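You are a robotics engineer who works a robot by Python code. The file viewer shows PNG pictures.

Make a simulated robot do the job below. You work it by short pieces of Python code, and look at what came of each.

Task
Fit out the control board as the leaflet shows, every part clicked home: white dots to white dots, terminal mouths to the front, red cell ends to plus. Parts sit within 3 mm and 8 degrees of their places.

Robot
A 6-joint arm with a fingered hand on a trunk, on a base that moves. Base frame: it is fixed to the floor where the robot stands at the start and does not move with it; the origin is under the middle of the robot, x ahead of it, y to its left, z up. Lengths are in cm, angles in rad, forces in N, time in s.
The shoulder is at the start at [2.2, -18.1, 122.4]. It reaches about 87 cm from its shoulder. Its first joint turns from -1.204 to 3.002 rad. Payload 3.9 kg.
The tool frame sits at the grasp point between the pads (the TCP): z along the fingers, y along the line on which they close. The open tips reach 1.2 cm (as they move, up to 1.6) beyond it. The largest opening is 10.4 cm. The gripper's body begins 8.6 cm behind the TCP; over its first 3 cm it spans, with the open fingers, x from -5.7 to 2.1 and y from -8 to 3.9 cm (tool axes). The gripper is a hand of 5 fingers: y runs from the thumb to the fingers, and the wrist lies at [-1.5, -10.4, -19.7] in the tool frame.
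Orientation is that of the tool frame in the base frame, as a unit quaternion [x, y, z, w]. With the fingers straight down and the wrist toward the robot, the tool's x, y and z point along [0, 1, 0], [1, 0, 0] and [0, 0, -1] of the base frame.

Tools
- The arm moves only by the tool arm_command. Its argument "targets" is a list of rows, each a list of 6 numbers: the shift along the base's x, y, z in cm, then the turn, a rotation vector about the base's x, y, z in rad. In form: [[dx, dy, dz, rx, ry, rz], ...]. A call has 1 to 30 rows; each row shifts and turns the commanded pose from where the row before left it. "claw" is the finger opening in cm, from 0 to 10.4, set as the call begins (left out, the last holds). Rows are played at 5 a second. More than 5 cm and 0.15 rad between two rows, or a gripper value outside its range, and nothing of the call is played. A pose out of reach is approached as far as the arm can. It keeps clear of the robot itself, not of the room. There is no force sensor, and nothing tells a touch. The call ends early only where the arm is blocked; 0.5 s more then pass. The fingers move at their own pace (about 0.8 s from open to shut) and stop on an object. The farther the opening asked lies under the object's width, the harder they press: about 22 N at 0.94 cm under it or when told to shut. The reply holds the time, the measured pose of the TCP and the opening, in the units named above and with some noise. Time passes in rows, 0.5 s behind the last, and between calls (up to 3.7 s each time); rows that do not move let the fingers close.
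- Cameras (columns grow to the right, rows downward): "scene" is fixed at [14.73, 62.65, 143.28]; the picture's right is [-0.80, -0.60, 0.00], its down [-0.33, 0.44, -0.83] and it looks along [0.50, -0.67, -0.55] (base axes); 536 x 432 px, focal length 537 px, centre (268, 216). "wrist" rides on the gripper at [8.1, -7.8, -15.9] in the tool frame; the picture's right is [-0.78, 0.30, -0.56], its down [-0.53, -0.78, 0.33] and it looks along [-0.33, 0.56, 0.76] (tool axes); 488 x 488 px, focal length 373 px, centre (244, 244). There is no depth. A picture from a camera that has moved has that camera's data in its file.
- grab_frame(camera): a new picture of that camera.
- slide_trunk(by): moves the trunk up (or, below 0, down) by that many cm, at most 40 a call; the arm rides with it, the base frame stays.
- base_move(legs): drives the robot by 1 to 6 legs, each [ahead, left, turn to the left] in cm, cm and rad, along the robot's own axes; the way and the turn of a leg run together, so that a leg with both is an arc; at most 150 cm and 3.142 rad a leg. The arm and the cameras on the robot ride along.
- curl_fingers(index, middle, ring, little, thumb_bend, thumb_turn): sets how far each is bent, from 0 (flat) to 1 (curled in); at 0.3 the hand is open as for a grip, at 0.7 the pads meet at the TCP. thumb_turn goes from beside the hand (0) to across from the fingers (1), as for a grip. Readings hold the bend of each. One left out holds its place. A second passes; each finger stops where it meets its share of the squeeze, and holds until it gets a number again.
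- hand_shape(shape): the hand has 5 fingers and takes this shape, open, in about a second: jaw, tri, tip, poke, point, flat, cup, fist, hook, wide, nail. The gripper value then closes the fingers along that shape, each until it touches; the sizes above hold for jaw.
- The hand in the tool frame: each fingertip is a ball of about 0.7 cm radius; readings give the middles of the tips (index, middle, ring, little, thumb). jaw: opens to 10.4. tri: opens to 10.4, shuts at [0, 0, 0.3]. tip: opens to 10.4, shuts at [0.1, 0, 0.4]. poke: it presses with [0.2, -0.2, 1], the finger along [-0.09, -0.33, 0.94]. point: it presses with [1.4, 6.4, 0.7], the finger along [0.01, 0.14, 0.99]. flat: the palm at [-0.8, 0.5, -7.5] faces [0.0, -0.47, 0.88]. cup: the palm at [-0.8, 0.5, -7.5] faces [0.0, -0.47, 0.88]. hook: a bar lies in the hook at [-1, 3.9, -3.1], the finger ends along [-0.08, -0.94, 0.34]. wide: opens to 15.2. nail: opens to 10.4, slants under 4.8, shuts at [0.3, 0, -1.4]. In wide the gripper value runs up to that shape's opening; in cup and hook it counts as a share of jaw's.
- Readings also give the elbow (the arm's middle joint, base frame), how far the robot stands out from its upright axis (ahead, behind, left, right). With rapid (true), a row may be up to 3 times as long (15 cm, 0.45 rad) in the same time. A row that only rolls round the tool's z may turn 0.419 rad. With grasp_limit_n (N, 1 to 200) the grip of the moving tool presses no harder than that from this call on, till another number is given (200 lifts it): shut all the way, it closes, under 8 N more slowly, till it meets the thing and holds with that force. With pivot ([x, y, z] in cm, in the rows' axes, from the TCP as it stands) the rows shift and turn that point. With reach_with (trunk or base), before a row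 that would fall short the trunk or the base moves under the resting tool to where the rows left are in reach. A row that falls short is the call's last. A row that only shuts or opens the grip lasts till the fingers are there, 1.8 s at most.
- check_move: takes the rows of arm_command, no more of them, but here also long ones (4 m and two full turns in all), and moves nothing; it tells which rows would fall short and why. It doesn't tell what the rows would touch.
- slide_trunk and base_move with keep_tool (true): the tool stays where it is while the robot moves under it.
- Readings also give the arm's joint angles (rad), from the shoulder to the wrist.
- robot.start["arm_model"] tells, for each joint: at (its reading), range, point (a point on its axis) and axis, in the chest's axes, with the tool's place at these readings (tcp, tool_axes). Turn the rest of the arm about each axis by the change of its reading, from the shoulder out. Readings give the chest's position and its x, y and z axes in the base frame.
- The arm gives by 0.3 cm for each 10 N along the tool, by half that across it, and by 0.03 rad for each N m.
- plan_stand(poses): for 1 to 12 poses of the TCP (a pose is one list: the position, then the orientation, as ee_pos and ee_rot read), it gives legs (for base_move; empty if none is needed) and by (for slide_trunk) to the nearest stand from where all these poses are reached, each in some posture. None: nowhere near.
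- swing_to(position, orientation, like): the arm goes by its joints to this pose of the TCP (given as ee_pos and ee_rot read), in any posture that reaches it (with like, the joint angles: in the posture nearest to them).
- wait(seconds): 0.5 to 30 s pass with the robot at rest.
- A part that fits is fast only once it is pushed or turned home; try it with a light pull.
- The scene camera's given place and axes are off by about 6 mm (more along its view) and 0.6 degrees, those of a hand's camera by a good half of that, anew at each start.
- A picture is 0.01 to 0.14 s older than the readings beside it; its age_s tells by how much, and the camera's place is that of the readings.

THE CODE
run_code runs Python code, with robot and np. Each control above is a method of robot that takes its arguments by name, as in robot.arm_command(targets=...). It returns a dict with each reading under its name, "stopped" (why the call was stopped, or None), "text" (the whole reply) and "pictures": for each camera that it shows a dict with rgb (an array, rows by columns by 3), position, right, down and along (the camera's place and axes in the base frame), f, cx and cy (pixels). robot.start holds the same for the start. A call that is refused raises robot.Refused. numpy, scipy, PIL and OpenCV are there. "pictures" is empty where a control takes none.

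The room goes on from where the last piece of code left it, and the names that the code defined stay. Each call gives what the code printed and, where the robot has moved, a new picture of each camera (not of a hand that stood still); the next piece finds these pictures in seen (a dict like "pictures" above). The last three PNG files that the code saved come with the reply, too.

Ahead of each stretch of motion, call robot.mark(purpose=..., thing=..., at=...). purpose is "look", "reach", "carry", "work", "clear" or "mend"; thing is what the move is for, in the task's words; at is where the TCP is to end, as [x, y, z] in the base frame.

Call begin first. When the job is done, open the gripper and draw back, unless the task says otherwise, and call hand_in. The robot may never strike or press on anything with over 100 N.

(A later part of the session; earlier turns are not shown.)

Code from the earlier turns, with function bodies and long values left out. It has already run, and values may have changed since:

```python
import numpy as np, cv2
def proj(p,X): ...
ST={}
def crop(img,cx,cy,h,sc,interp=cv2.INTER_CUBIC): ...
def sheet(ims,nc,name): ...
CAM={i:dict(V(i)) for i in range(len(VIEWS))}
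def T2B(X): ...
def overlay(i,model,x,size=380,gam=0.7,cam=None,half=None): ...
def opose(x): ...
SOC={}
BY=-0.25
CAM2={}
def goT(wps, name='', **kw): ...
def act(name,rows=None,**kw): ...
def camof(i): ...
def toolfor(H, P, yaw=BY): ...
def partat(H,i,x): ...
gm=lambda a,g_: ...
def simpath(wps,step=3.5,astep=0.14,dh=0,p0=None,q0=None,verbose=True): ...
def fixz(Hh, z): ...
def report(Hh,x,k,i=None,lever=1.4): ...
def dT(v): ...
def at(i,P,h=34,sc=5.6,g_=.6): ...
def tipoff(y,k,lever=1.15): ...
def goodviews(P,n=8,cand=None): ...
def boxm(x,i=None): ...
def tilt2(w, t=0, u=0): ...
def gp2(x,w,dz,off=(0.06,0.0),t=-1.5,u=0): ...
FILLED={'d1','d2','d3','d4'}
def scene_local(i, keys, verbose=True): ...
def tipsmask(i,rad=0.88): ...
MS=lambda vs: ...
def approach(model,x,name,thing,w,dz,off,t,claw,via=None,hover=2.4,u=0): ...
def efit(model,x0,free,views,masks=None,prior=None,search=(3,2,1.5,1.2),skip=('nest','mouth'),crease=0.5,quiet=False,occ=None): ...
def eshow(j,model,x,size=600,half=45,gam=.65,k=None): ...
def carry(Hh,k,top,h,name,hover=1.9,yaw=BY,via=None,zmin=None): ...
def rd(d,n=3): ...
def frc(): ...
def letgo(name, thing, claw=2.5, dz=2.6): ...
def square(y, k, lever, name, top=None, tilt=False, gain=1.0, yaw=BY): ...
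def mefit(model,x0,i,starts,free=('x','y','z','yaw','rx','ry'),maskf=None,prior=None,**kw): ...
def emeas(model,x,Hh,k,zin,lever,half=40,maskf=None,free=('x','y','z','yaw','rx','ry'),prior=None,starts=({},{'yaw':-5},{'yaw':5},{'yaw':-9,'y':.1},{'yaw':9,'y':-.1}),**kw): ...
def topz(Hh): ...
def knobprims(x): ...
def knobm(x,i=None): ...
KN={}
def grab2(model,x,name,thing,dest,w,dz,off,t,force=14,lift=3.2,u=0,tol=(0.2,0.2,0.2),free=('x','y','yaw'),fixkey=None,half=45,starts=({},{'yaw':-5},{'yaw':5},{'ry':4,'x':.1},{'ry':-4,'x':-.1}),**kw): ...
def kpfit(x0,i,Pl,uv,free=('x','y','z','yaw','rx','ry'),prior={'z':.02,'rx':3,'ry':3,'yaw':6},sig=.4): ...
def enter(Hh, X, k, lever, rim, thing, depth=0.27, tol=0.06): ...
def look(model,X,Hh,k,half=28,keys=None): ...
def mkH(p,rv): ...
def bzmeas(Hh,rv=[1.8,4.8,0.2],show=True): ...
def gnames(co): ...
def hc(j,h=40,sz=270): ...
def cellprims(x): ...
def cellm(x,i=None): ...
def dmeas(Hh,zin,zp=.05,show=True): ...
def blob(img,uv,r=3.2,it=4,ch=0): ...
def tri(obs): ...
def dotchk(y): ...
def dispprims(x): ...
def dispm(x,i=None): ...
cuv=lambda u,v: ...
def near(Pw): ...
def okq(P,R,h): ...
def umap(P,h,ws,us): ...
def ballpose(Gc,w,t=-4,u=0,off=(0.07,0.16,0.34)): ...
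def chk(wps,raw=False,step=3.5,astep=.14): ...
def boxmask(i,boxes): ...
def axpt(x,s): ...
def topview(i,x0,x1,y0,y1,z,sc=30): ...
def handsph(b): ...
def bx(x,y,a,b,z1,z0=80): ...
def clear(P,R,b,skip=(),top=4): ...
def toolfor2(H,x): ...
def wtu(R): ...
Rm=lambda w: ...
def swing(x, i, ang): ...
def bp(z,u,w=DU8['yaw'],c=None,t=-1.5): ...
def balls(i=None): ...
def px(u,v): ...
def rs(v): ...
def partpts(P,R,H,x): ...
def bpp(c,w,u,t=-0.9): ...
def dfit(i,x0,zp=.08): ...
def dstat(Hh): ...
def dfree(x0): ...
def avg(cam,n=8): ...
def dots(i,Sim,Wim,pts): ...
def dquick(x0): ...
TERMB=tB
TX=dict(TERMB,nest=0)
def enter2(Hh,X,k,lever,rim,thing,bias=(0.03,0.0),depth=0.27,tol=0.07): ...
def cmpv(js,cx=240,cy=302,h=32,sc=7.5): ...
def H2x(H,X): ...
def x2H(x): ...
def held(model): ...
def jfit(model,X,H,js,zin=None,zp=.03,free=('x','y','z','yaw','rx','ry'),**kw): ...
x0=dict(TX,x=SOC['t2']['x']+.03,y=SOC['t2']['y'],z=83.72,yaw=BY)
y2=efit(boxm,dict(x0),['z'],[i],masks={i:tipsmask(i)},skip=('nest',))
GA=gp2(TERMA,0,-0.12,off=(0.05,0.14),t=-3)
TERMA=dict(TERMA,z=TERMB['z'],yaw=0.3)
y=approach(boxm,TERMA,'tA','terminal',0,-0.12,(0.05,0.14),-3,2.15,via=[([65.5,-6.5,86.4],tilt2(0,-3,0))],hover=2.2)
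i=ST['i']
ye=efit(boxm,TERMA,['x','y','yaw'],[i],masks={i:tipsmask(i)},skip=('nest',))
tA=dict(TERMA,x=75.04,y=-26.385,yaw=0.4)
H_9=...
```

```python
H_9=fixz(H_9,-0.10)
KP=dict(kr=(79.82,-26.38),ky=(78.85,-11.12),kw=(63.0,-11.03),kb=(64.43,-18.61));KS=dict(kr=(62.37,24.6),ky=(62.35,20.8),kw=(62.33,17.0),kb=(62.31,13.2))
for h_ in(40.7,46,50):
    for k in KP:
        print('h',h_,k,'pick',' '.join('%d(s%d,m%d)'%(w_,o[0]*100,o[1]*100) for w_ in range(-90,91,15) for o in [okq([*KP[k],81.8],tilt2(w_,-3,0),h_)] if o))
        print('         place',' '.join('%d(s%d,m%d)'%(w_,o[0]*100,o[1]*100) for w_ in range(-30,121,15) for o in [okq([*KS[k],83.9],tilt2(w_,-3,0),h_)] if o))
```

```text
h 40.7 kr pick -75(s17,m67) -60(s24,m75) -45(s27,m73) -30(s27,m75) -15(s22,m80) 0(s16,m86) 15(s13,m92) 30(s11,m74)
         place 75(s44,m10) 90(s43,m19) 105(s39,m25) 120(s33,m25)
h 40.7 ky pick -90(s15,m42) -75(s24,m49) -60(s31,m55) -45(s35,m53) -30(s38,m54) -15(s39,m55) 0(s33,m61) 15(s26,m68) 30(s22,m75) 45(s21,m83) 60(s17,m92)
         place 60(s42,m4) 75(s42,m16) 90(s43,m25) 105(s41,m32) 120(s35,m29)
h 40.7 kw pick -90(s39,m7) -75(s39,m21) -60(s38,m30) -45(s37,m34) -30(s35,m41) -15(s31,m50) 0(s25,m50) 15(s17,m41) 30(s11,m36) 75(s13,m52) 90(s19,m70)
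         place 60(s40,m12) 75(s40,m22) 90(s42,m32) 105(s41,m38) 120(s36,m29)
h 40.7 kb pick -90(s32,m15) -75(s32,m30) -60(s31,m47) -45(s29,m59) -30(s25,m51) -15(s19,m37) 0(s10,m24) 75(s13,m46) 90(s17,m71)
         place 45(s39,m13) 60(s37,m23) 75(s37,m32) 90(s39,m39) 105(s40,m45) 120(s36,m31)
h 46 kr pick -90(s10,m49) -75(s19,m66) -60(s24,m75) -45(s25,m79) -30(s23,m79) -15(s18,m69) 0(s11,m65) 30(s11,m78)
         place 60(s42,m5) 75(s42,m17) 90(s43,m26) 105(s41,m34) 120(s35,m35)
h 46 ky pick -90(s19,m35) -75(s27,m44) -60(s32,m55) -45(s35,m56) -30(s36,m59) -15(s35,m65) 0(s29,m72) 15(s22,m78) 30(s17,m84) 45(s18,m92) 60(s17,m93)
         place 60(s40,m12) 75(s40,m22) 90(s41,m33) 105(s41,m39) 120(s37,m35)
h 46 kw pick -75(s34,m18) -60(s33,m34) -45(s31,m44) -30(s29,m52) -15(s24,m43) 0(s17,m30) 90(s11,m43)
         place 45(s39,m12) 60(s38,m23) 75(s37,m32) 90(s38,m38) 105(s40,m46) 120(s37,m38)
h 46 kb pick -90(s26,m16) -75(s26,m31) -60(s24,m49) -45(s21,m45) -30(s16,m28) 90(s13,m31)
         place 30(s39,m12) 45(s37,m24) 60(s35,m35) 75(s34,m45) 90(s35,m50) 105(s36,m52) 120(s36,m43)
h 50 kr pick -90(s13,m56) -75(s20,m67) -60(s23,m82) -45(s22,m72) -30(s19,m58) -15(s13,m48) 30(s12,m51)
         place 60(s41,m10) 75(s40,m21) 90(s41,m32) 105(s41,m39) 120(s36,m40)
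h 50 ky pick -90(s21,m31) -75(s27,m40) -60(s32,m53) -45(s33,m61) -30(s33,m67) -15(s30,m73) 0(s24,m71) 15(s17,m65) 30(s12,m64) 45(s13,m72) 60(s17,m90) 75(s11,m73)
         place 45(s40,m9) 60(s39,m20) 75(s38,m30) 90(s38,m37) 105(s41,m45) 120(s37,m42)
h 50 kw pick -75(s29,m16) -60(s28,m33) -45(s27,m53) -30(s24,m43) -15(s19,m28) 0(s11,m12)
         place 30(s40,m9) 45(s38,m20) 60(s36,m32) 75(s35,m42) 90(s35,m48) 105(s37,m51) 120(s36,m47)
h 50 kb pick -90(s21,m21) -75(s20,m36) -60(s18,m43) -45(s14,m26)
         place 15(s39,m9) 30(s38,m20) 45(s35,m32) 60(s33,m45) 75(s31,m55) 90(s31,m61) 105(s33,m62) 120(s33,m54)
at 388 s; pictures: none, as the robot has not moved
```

```python
RIM=82.305+1.385+0.66
Pn=carry(H_9,'t1',RIM,46.5,'tA',hover=1.9,via=[([73.6,-22.5,86.2],ST['R'])],zmin=86.2)
y,H_9b=emeas(boxm,TX,H_9,'t1',-0.10,2.0,starts=({},{'yaw':-5},{'yaw':5},{'yaw':10}),skip=('nest',))
print(ST['r']['width'],ST['r']['fingertips'])
```

```text
rows 11 sig 0.11 lim 0.49 body 0.13 maxstep 0.14 end [-0.225  0.159  1.947 -0.295 -1.302  0.817]
  pre [61.679  2.442 86.152] ([-0.23, 0.15, 1.89, -0.31, -1.24, 0.83], 'lim 0.55 (j1)', 'body 0.12', 'sig 0.41')
  loc [54, 17, 0, 0] med 0.07 out 0 [-0.024 -0.044  0.015] [ 0.7 -0.4 -1.8]
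carry tA #227 t 391.3 T-tcp [61.875  2.397 86.42 ] err [ 0.095 -0.02   0.824] rot [-1.31  2.   -7.31] w 1.15 idx [0.08 1.11 0.49] th [ 0.   -1.18  0.18] stop None
  loc [50, 18, 0, 0] med 0.07 out 0 [-0.021 -0.07   0.059] [ 0.5 -1.4 -1.7]
turn #228 t 392.4 T-tcp [62.419  7.328 86.363] err [-0.263 -0.345  0.767] rot [-1.46  1.93 -1.41] w 1.15 idx [0.08 1.11 0.49] th [ 0.   -1.18  0.18] stop None
  base [13.13, 11.48, 0.814]
  starts [(np.float64(0.42), np.float64(-0.7), np.float64(-1.8), np.float64(-2.8)), (np.float64(0.43), np.float64(-0.3), np.float64(-1.5), np.float64(-2.1)), (np.float64(0.46), np.float64(0.9), np.float64(-0.8), np.float64(0.1)), (np.float64(0.49), np.float64(1.1), np.float64(-0.7), np.float64(0.2))]
  in hand [-0.08   0.068 -0.136] [-0.286 -4.694  0.557] cost 0.42
  part at 62.507 7.228 86.463  tip off 0.319 -0.015  rx -1.8 ry -2.8 yaw -0.7
numpy/_core/fromnumeric.py:3860: RuntimeWarning: Mean of empty slice.
  return _methods._mean(a, axis=axis, dtype=dtype,
numpy/_core/_methods.py:144: RuntimeWarning: invalid value encountered in scalar divide
  ret = ret.dtype.type(ret / rcount)
Traceback (most recent call last):
  File "code353", line 3, in <module>
    y,H_9b=emeas(boxm,TX,H_9,'t1',-0.10,2.0,starts=({},{'yaw':-5},{'yaw':5},{'yaw':10}),skip=('nest',))
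           ~~~~~^^^^^^^^^^^^^^^^^^^^^^^^^^^^^^^^^^^^^^^^^^^^^^^^^^^^^^^^^^^^^^^^^^^^^^^^^^^^^^^^^^^^^^^
  File "code212", line 12, in emeas
    Hn=fixz(Hn,zin) if zin is not None else Hn;y=report(Hn,x,k,lever=lever);scene_local(i,[q for q in('disp','t1','t2','f2','f1','r2','buzz') if q not in FILLED and q!=k],False)
                                                                            ~~~~~~~~~~~^^^^^^^^^^^^^^^^^^^^^^^^^^^^^^^^^^^^^^^^^^^^^^^^^^^^^^^^^^^^^^^^^^^^^^^^^^^^^^^^^^^^^^^^^^
  File "code134", line 7, in scene_local
    D=np.array(D);m=np.median(D,0);c['cx']+=m[0];c['cy']+=m[1]
                                            ~^^^
IndexError: invalid index to scalar variable.
at 392 s; pictures: scene, wrist
```

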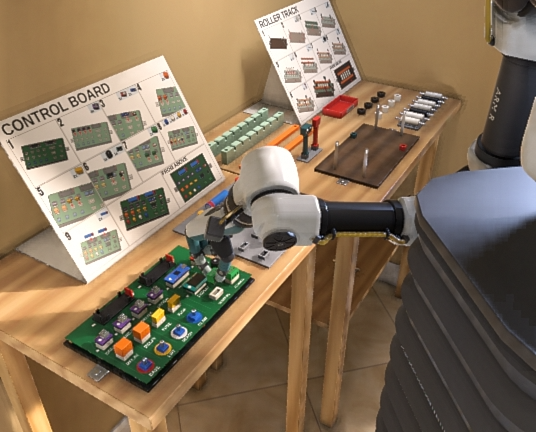

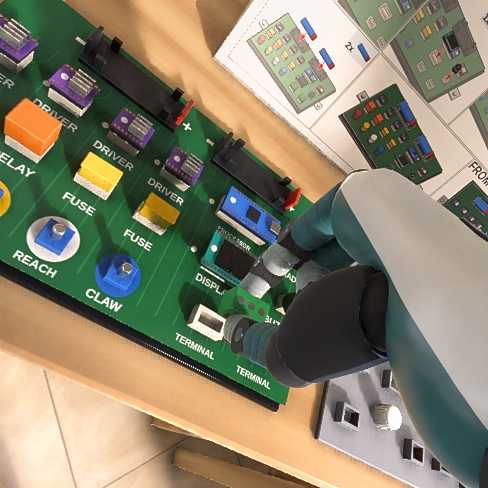

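```python
_scene_local0=scene_local
SSH=(CAM2['S214']['cx']-CAM['S']['cx'],CAM2['S214']['cy']-CAM['S']['cy']);print(SSH)
def scene_local(i,keys,verbose=True):
    c=CAM2['S%d'%i];c['cx'],c['cy']=CAM['S']['cx']+SSH[0]-0.1,CAM['S']['cy']+SSH[1]+0.4
cmpv([226,227,228])
Hj,yj=jfit(boxm,TX,H_9,[226,227,228],-0.10,skip=('nest',))
report(Hj,TX,'t1',lever=2.0);report(fixz(Hj,-.11),TX,'t1',lever=2.0)
sheet([eshow(j,held(boxm),yj,460,32) for j in(226,227,228)],3,'b.png')
```

```text
(np.float64(0.07315093382578652), np.float64(-0.2911869470253805))
  E: x=-0.078(0.01) y=0.072(0.02) z=-0.144(0.03) yaw=1.429(0.40) rx=0.756(0.46) ry=-3.192(0.66) cost 0.38 n 353
  part at 62.495 7.251 86.507  tip off 0.254 0.047  rx -0.7 ry -1.2 yaw 0.1
  part at 62.511 7.232 86.472  tip off 0.270 0.028  rx -0.7 ry -1.2 yaw 0.1
at 392 s; pictures: a.png, b.png
```

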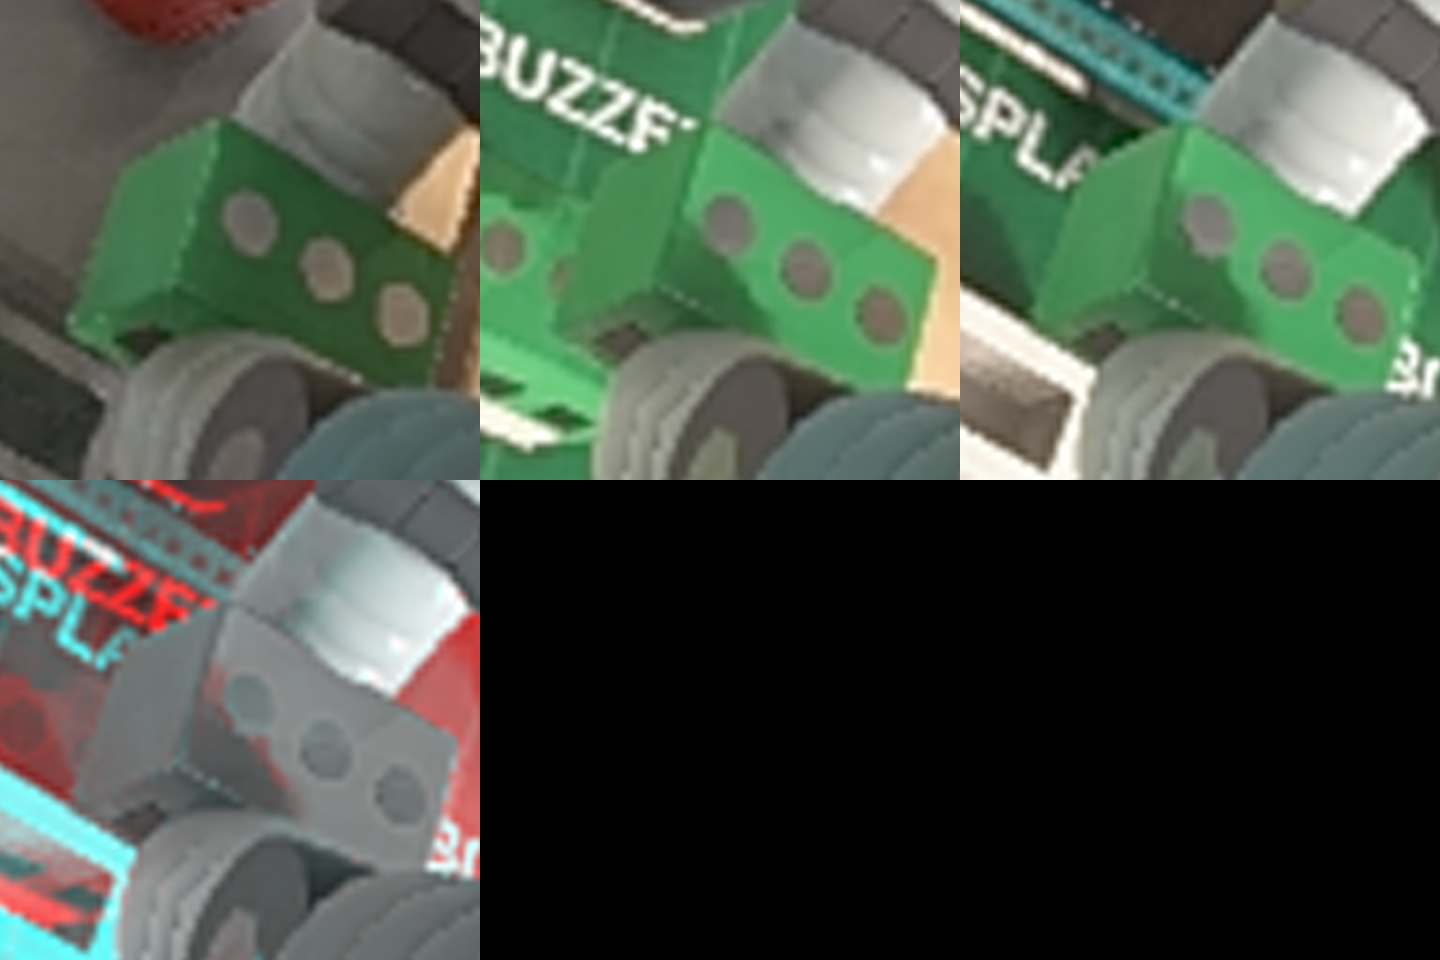

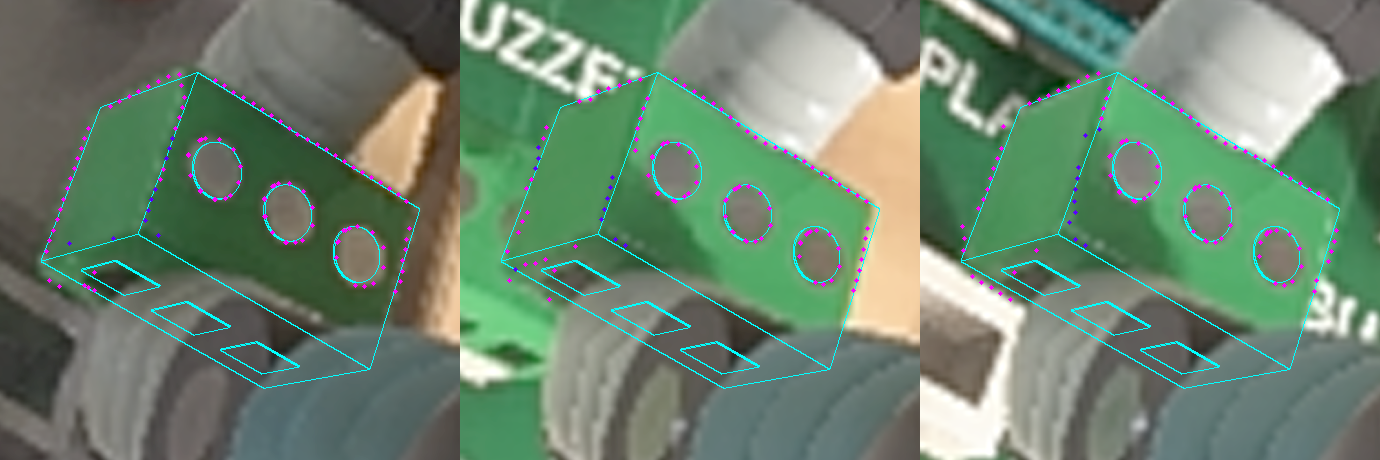

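```python
H_9=fixz(Hj,-0.11)
Pn=toolfor(H_9,[SOC['t1']['x']+.04,SOC['t1']['y'],RIM+0.2],BY);print(wtu(Pn[1]))
goT([(Pn[0]+[0,0,1.0],Pn[1]),Pn],'lower tA',step=.9,astep=.05,extra=1);ST['ez']=ST['p'][2]-ST['cp'][2]
Hj,yj=jfit(boxm,TX,H_9,[227,228,229],-0.11,skip=('nest',))
report(H_9,TX,'t1',lever=2.0);y=report(fixz(Hj,-.11),TX,'t1',lever=2.0);scene_local(229,[])
sheet([eshow(229,boxm,y,700,40,k='t1'),eshow('S229',boxm,y,700,14,k='t1')],2,'a.png');print(ST['r']['fingertips'])
```

```text
{'w': np.float64(-1.7), 'u': np.float64(-0.8), 't': np.float64(3.2)}
  loc [42, 19, 0, 0] med 0.07 out 0 [ 0.006 -0.042 -0.065] [-0.6 -0.1 -1. ]
lower tA #229 t 393.4 T-tcp [62.224  7.308 84.495] err [0.089 0.019 0.875] rot [-0.68  3.17 -1.69] w 1.15 idx [0.08 1.11 0.49] th [ 0.   -1.18  0.18] stop None
  E: x=-0.071(0.01) y=0.057(0.02) z=-0.157(0.03) yaw=1.347(0.42) rx=-0.346(0.46) ry=-3.501(0.75) cost 0.40 n 350
  part at 62.317 7.210 84.601  tip off 0.034 0.034  rx 0.1 ry -0.0 yaw -0.2
  part at 62.309 7.210 84.602  tip off 0.036 -0.005  rx -1.0 ry -0.3 yaw -0.3
[[0.08, 1.11, 0.49], [-0.84, -0.23, -5.85], [-2.48, -0.35, -6.54], [-3.65, -0.46, -7.05], [0.0, -1.18, 0.18]]
at 393 s; pictures: scene, wrist, a.png
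```

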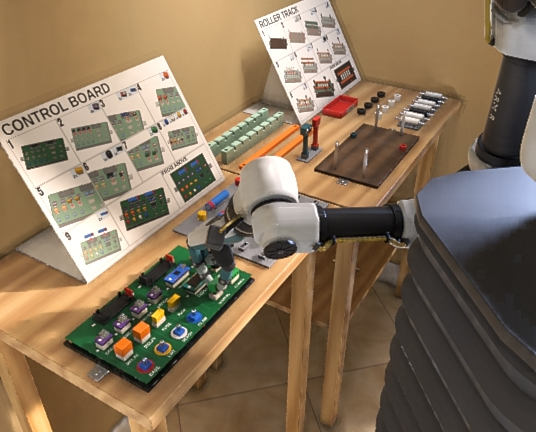

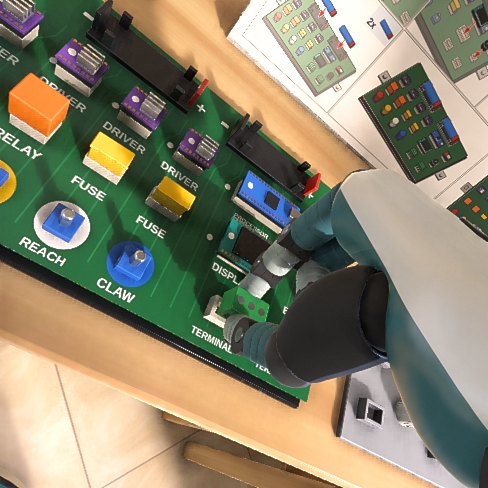

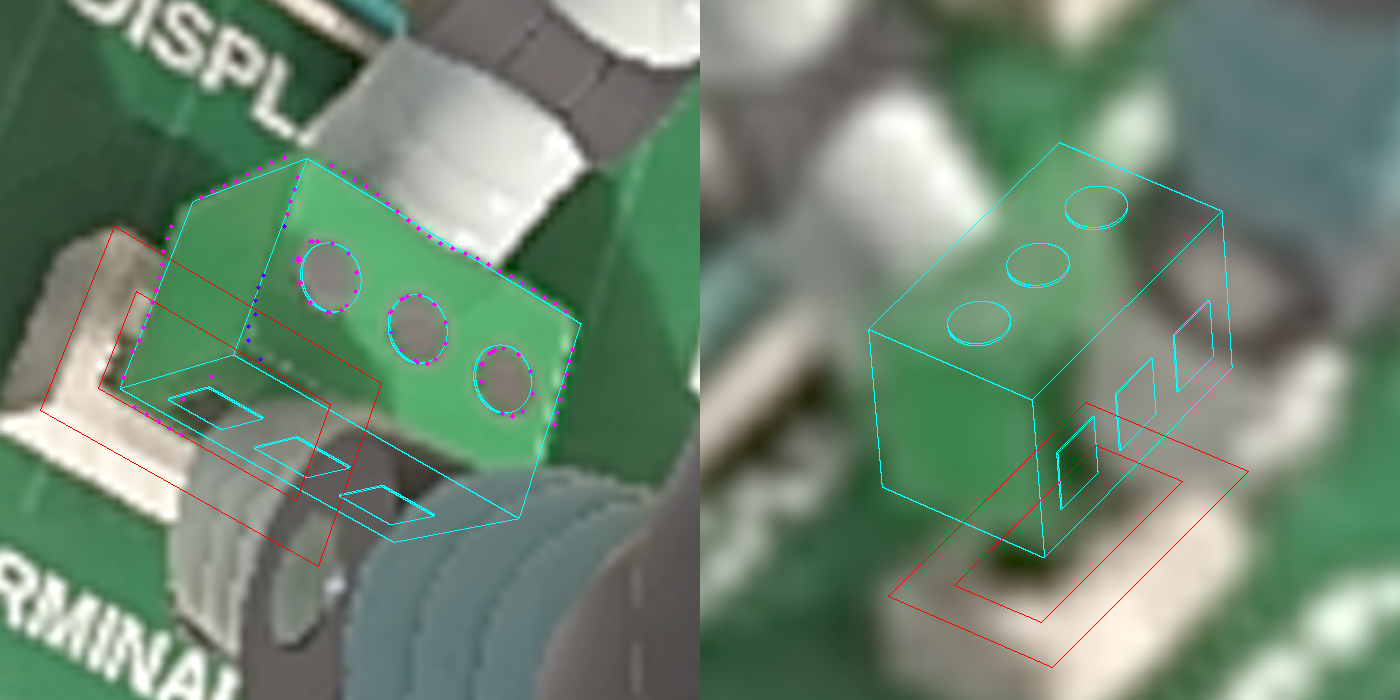

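```python
ST['ez']=0.85
robot.mark(purpose='work',thing='terminal',at=(ST['p']+[0,0,-0.9]).tolist())
r=act('into mouth',[dT([0.01,0,-0.2]),dT([0,0,-0.18]),dT([0,0,-0.14]),[0.]*6])
yp=partat(H_9,ST['i'],TX);print('top %.3f below rim contact %.3f F %.1f'%(yp['z'],RIM-yp['z'],frc()),tipoff(yp,'t1',2.0),r['fingertips'])
cmpv([229,230])
```

```text
loc [38, 18, 0, 0] med 0.06 out 0 [ 0.014 -0.05   0.007] [-0.7  0.2 -1. ]
into mouth #230 t 394.4 T-tcp [62.349  7.24  83.922] err [ 0.205 -0.048  0.822] rot [-0.65  3.12 -1.68] w 1.08 idx [0.08 1.11 0.49] th [ 0.   -1.18  0.18] stop None
top 84.028 below rim contact 0.322 F -0.9 [ 0.161 -0.033] [[0.08, 1.11, 0.49], [-0.84, -0.23, -5.85], [-2.48, -0.35, -6.54], [-3.65, -0.46, -7.05], [0.0, -1.18, 0.18]]
at 394 s; pictures: scene, wrist, a.png
```

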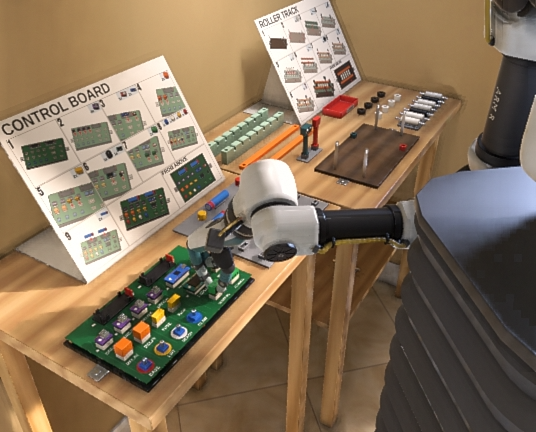

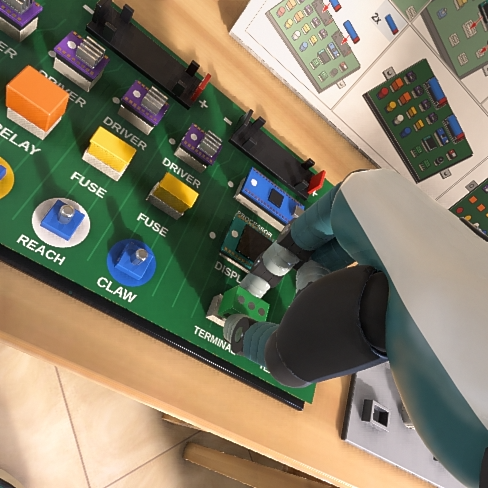

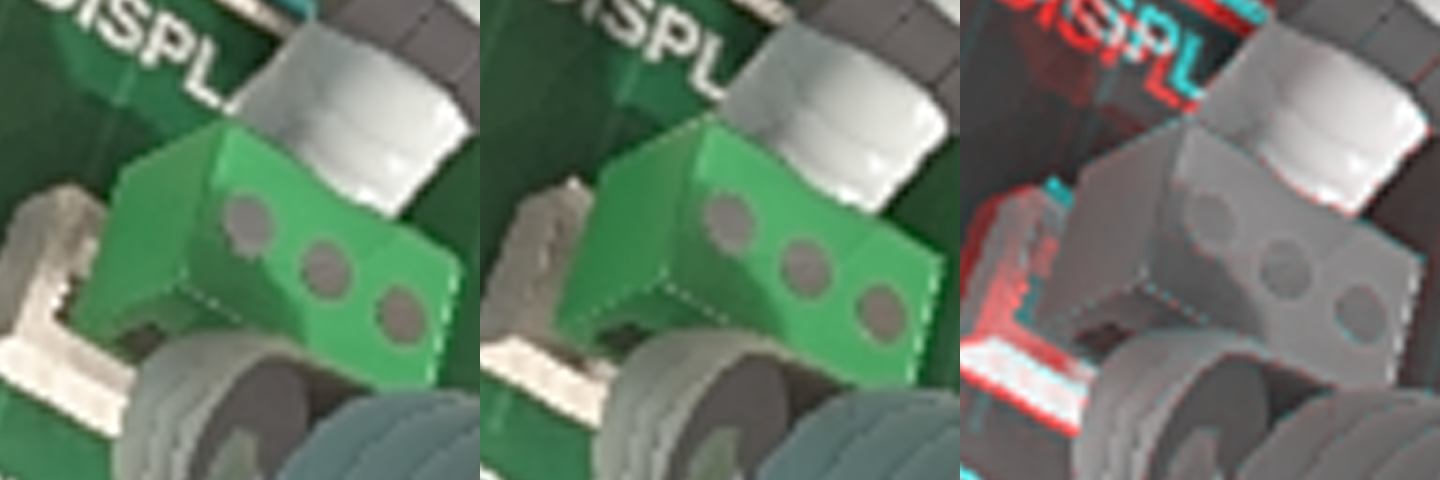

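```python
r=act('push',[dT([-0.03,0,0]),dT([-0.03,0,-0.3]),dT([-0.03,0,-0.3]),dT([-0.02,0,-0.3]),dT([0,0,-0.27]),[0.]*6],claw=0,grasp_limit_n=21)
yp=partat(H_9,ST['i'],TX);print('top %.3f below rim contact %.3f F %.1f'%(yp['z'],RIM-yp['z'],frc()),tipoff(yp,'t1',2.0),r['width'],r['fingertips'])
i=ST['i'];x0=dict(TX,x=SOC['t1']['x']+.02,y=SOC['t1']['y'],z=83.72,yaw=BY)
y=mefit(boxm,x0,i,({},{'z':.2},{'z':.4}),free=('z','yaw','rx','ry'),prior={'z':.4,'rx':4,'ry':4,'yaw':3},skip=('nest',));print(rd({k:y[k] for k in('x','y','z','yaw','rx','ry')}))
scene_local(i,[],False)
sheet([eshow(i,boxm,y,700,40,k='t1'),eshow('S%d'%i,boxm,y,700,14,k='t1')],2,'a.png')
```

```text
loc [37, 14, 0, 0] med 0.07 out 0 [-0.026 -0.014  0.015] [-0.3  0.1  0.3]
push #231 t 395.7 T-tcp [62.28   7.282 83.429] err [ 0.246 -0.006  1.499] rot [-0.56  2.58 -1.68] w 1.02 idx [0.08 1.07 0.31] th [ 0.   -1.18  0.18] stop None
top 83.536 below rim contact 0.814 F 21.6 [0.109 0.012] 1.02 [[0.08, 1.07, 0.31], [-0.84, -0.23, -5.85], [-2.48, -0.35, -6.54], [-3.65, -0.46, -7.05], [0.0, -1.18, 0.18]]
  starts [(np.float64(0.38), np.float64(0.3), np.float64(-0.6), np.float64(-5.5)), (np.float64(0.38), np.float64(0.3), np.float64(-0.6), np.float64(-5.4)), (np.float64(0.39), np.float64(0.2), np.float64(-0.6), np.float64(-5.5))]
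{'x': 62.304, 'y': 7.18, 'z': 83.722, 'yaw': 0.26, 'rx': -0.576, 'ry': -5.483}
at 396 s; pictures: scene, wrist, a.png
```

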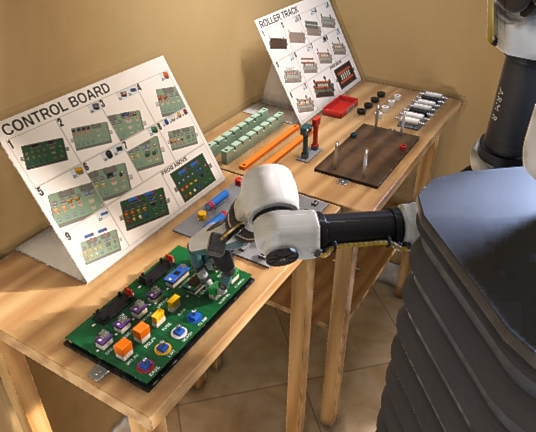

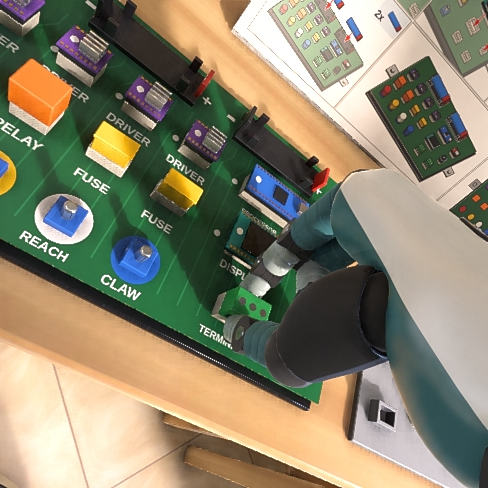

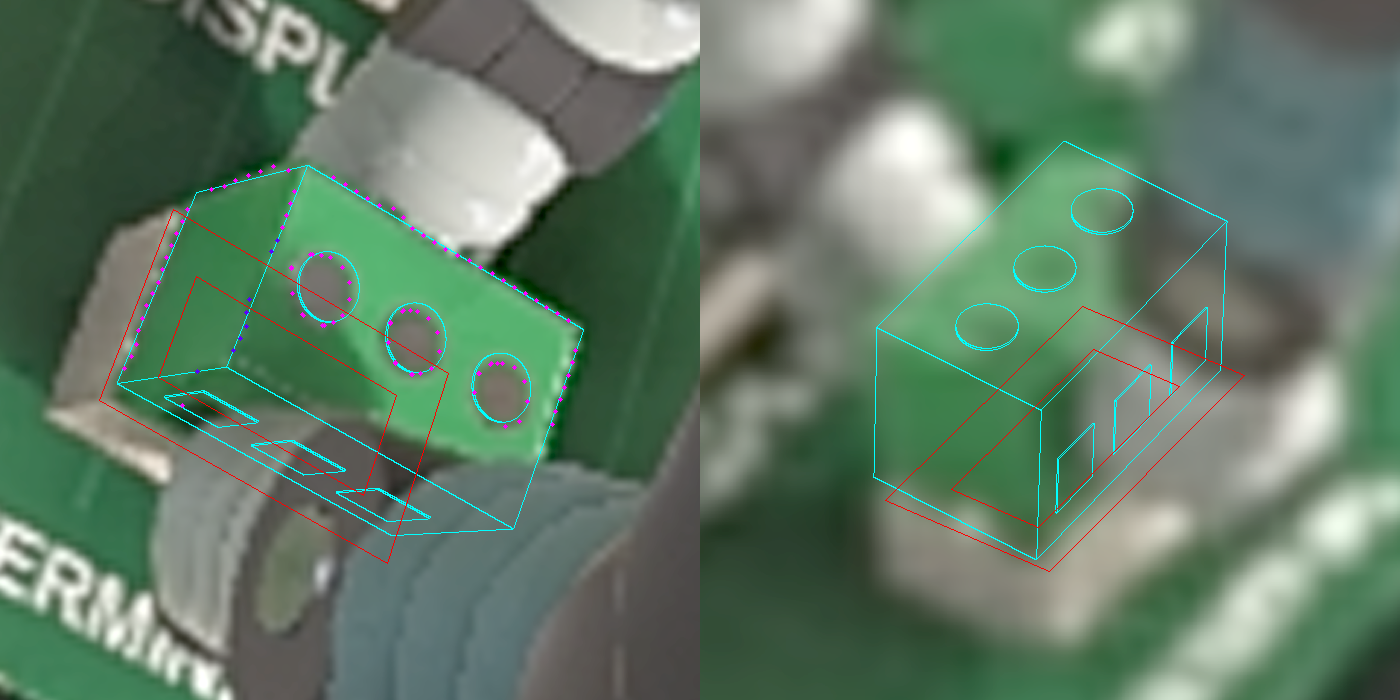

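```python
r=letgo('off tA','terminal',claw=2.15,dz=2.6)
i=ST['i'];FILLED.add('t1');scene_local(i,[])
y=efit(boxm,dict(x0),['x','y','z','yaw','rx','ry'],[i,i-1],masks={j:tipsmask(j) for j in(i,i-1)},skip=('nest',))
y2=efit(boxm,dict(x0),['z'],[i],masks={i:tipsmask(i)},skip=('nest',))
Sav=avg('scene',6);uv=proj(camof('S%d'%i),T2B([62.3,5,83]))
sheet([eshow(i,boxm,y2,700,40,k='t1'),gm(crop(np.clip(Sav,0,255).astype(np.uint8),uv[0],uv[1],25,14),.7)],2,'a.png')
```

```text
loc [49, 18, 0, 0] med 0.07 out 0 [ 0.027 -0.029 -0.064] [-0.7 -0.1  0.3]
off tA #232 t 398.1 T-tcp [62.162  7.206 86.003] err [ 0.128 -0.082  0.884] rot [-0.63  3.17 -1.71] w 2.31 idx [0.01 1.81 0.4 ] th [ 0.03 -1.79  0.32] stop None
  E: x=62.203(0.02) y=7.262(0.03) z=83.912(0.06) yaw=0.540(0.49) rx=-0.522(0.55) ry=-2.580(0.59) cost 0.39 n 211
  E: z=83.757(0.01) cost 0.48 n 150
at 398 s; pictures: scene, wrist, a.png
```

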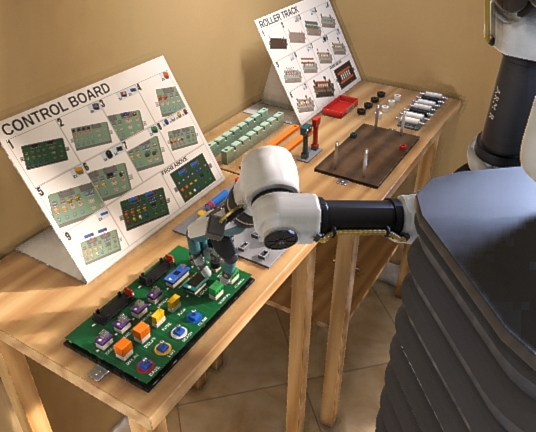

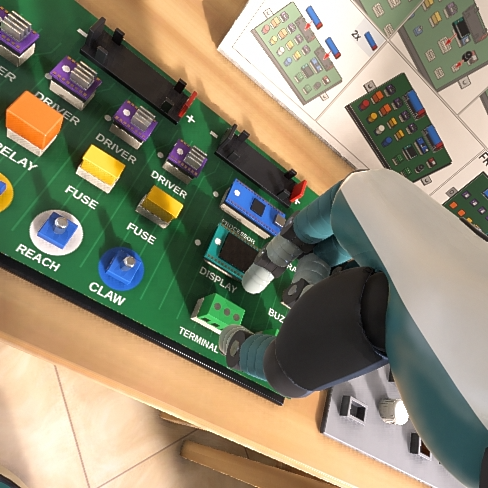

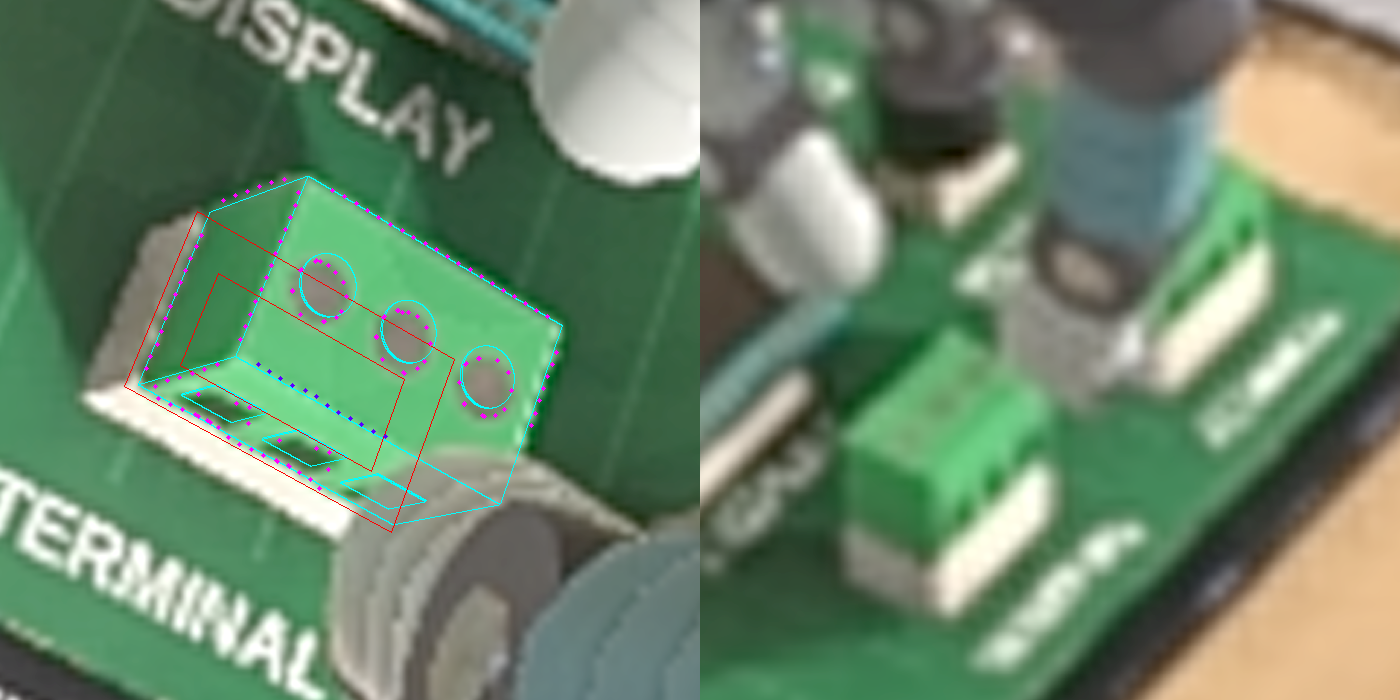

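```python
print({k:rd(v) for k,v in KN.items()})
ims=[]
for k in('kb','kw'):
    gv=goodviews([*KS[k],82.8],8,cand=range(110,233));print(k,gv)
    ims+=[at(j,[*KS[k],82.6],h=30,sc=5.5,g_=.75) for j in gv[:4]]
ims+=[at(j,[*KS['kb'],82.6],h=30,sc=5.5,g_=.75) for j in (190,194,222,231)]
sheet(ims,4,'a.png')
```

```text
{'kr': {'x': 79.824, 'y': -26.384, 'z': 81.979, 'yaw': 0, 'rx': 0, 'ry': 0, 'r': 0.91, 'hb': 1.39, 'ch': 0.1, 'cost': 0.372}, 'ky': {'x': 78.846, 'y': -11.118, 'z': 81.881, 'yaw': 0, 'rx': 0, 'ry': 0, 'r': 0.91, 'hb': 1.39, 'ch': 0.1, 'cost': 0.199}, 'kw': {'x': 63.0, 'y': -11.026, 'z': 81.897, 'yaw': 0, 'rx': 0, 'ry': 0, 'r': 0.91, 'hb': 1.39, 'ch': 0.1, 'cost': 0.385}, 'kb': {'x': 64.431, 'y': -18.61, 'z': 81.841, 'yaw': 0, 'rx': 0, 'ry': 0, 'r': 0.91, 'hb': 1.39, 'ch': 0.1, 'cost': 0.371}}
kb [184, 185, 178, 179, 183, 180, 181, 182]
kw [184, 185, 154, 178, 183, 179, 180, 182]
at 398 s; pictures: a.png
```

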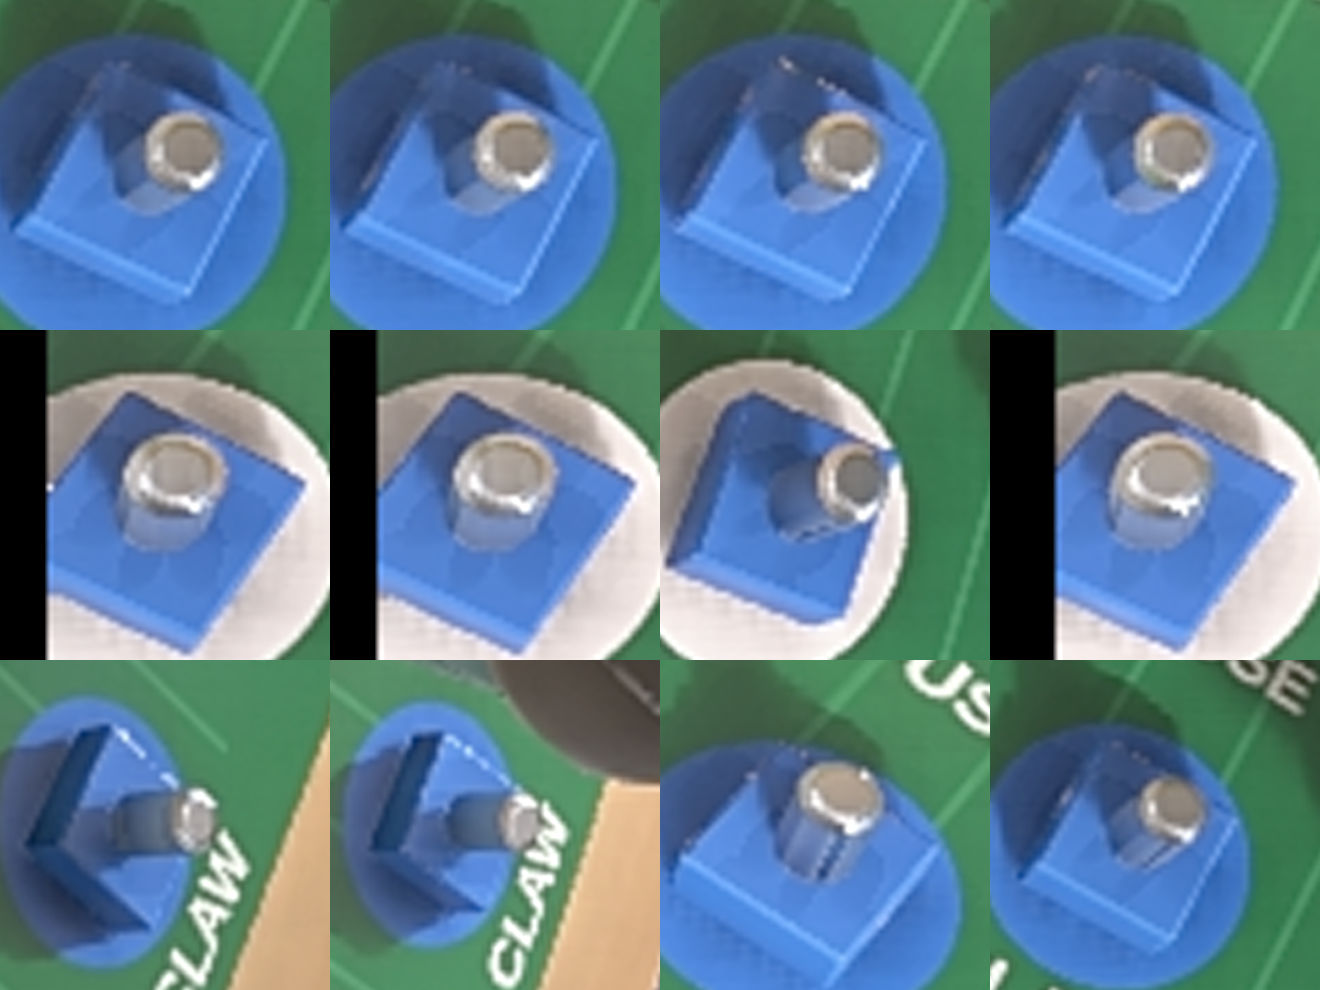

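```python
def potprims(x):
    return [('cyl',(0,0),x['r'],-x['hs'],-x['ch'],2,'shaft',1),('cyl',(0,0),x['rt'],-x['ch'],0,2,'top',1),('box',(-x['a'],-x['a'],81.56-x['z']),(x['a'],x['a'],-x['hs']),'pot'),('cyl',(0,0),x['rd'],81.55-x['z'],81.56-x['z'],2,'disc',1)]
def potm(x,i=None):return (*opose(x),potprims(x))
POT={}
allv=[j for j in range(20,233) if j in CAM]
def spread(P,n=12):
    gv=goodviews(P,200,cand=allv);sel=[]
    for j in gv:
        d=CAM[j]['position']-T2B(P);d/=np.linalg.norm(d)
        if np.linalg.norm(CAM[j]['position']-T2B(P))<30 and all(d@e<0.992 for _,e in sel):sel.append((j,d))
    return [j for j,_ in sel][:n]
for k in KS:print(k,spread([*KS[k],82.5]))
x=dict(x=62.31,y=13.2,z=83.05,yaw=BY,r=.3,rt=.22,ch=.08,hs=1.0,a=.75,rd=1.3)
vs=spread([*KS['kb'],82.5])
sheet([overlay(j,potm,x,330,.75,cam=CAM[j],half=30) for j in vs],4,'a.png')
```

```text
kr [42, 143, 131, 139, 115, 122, 133]
ky [154, 32, 143, 139, 133, 122, 127]
kw [184, 154, 65, 122, 128, 119, 94]
kb [184, 222, 218, 122, 155, 128, 79, 119, 94]
at 398 s; pictures: a.png
```

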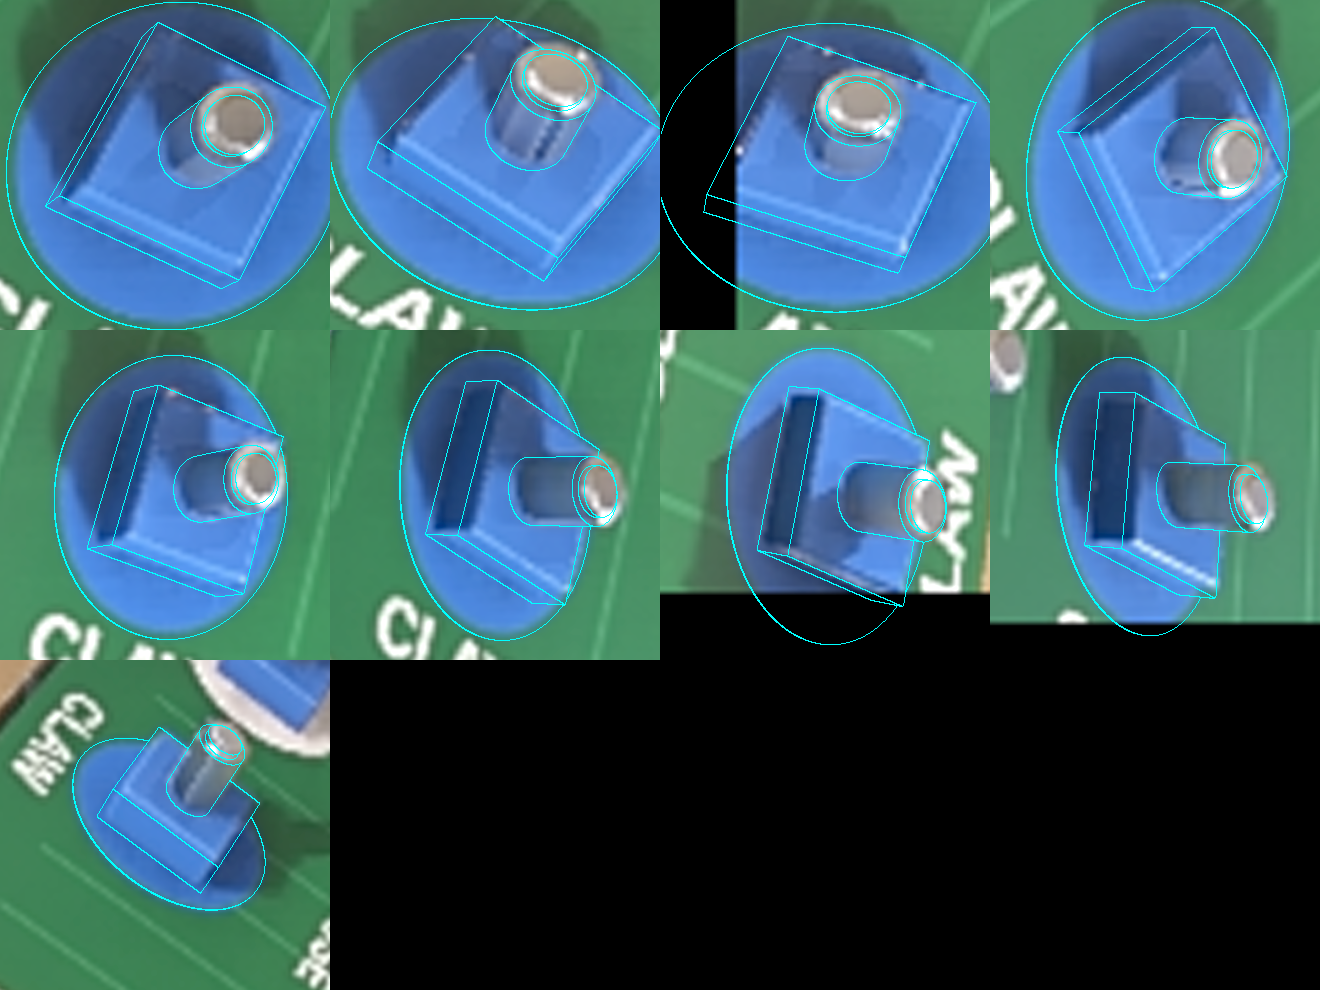

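```python
x=dict(x,z=83.1,a=.71,hs=1.0,rd=1.26)
xb=efit(potm,x,['x','y','z','r','hs','a','rd'],vs,skip=('top',),search=(2,1.5,1.2));POT['kb']=xb
a=[eshow(j,potm,xb,330,30,.75) for j in vs[:4]]
for k in('kw','ky','kr'):
    vs_=spread([*KS[k],82.5]);xk=efit(potm,dict(xb,x=KS[k][0],y=KS[k][1]-.03),['x','y','z','r','hs','a','rd'],vs_,skip=('top',),search=(3,2,1.5,1.2));POT[k]=xk
    a+=[eshow(j,potm,xk,330,30,.75) for j in vs_[:4]]
sheet(a,4,'a.png')
for k in KN:
    vs_=[j for j in goodviews([*KP[k],81.3],40,cand=range(190,233))][:14];print(k,vs_)
    KN[k]=efit(knobm,KN[k],['x','y','z','r','hb'],vs_,masks={j:tipsmask(j) for j in vs_},skip=('cap',),search=(3,2,1.5))
```

```text
E: x=62.327(0.00) y=13.180(0.00) z=83.155(0.01) r=0.293(0.00) hs=1.022(0.01) a=0.696(0.00) rd=1.272(0.00) cost 0.25 n 1392
  E: x=62.350(0.00) y=16.984(0.00) z=83.152(0.01) r=0.299(0.00) hs=1.035(0.01) a=0.680(0.00) rd=1.270(0.00) cost 0.15 n 1209
  E: x=62.371(0.00) y=20.777(0.00) z=83.136(0.02) r=0.297(0.00) hs=1.018(0.02) a=0.701(0.00) rd=1.272(0.00) cost 0.16 n 1317
  E: x=62.393(0.00) y=24.580(0.00) z=83.148(0.02) r=0.302(0.00) hs=1.029(0.02) a=0.693(0.00) rd=1.266(0.00) cost 0.16 n 1319
kr [202, 201, 203, 200, 199, 190]
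  E: x=79.910(0.00) y=-26.429(0.01) z=81.908(0.01) r=0.910(0.00) hb=1.398(0.02) cost 0.24 n 258
ky [202, 201, 203, 198, 197, 196, 200, 195, 193, 192, 191, 194, 190]
  E: x=78.839(0.00) y=-11.127(0.00) z=81.905(0.01) r=0.905(0.00) hb=1.375(0.01) cost 0.51 n 565
kw [197, 198, 196, 222, 207, 228]
  E: x=62.968(0.01) y=-11.010(0.01) z=81.946(0.01) r=0.914(0.00) hb=1.467(0.01) cost 0.67 n 593
kb [197, 196, 202, 201, 216, 203, 215, 217, 193, 192, 191, 194, 190]
  E: x=64.440(0.00) y=-18.606(0.00) z=81.953(0.01) r=0.898(0.00) hb=1.530(0.01) cost 0.52 n 612
at 398 s; pictures: a.png
```

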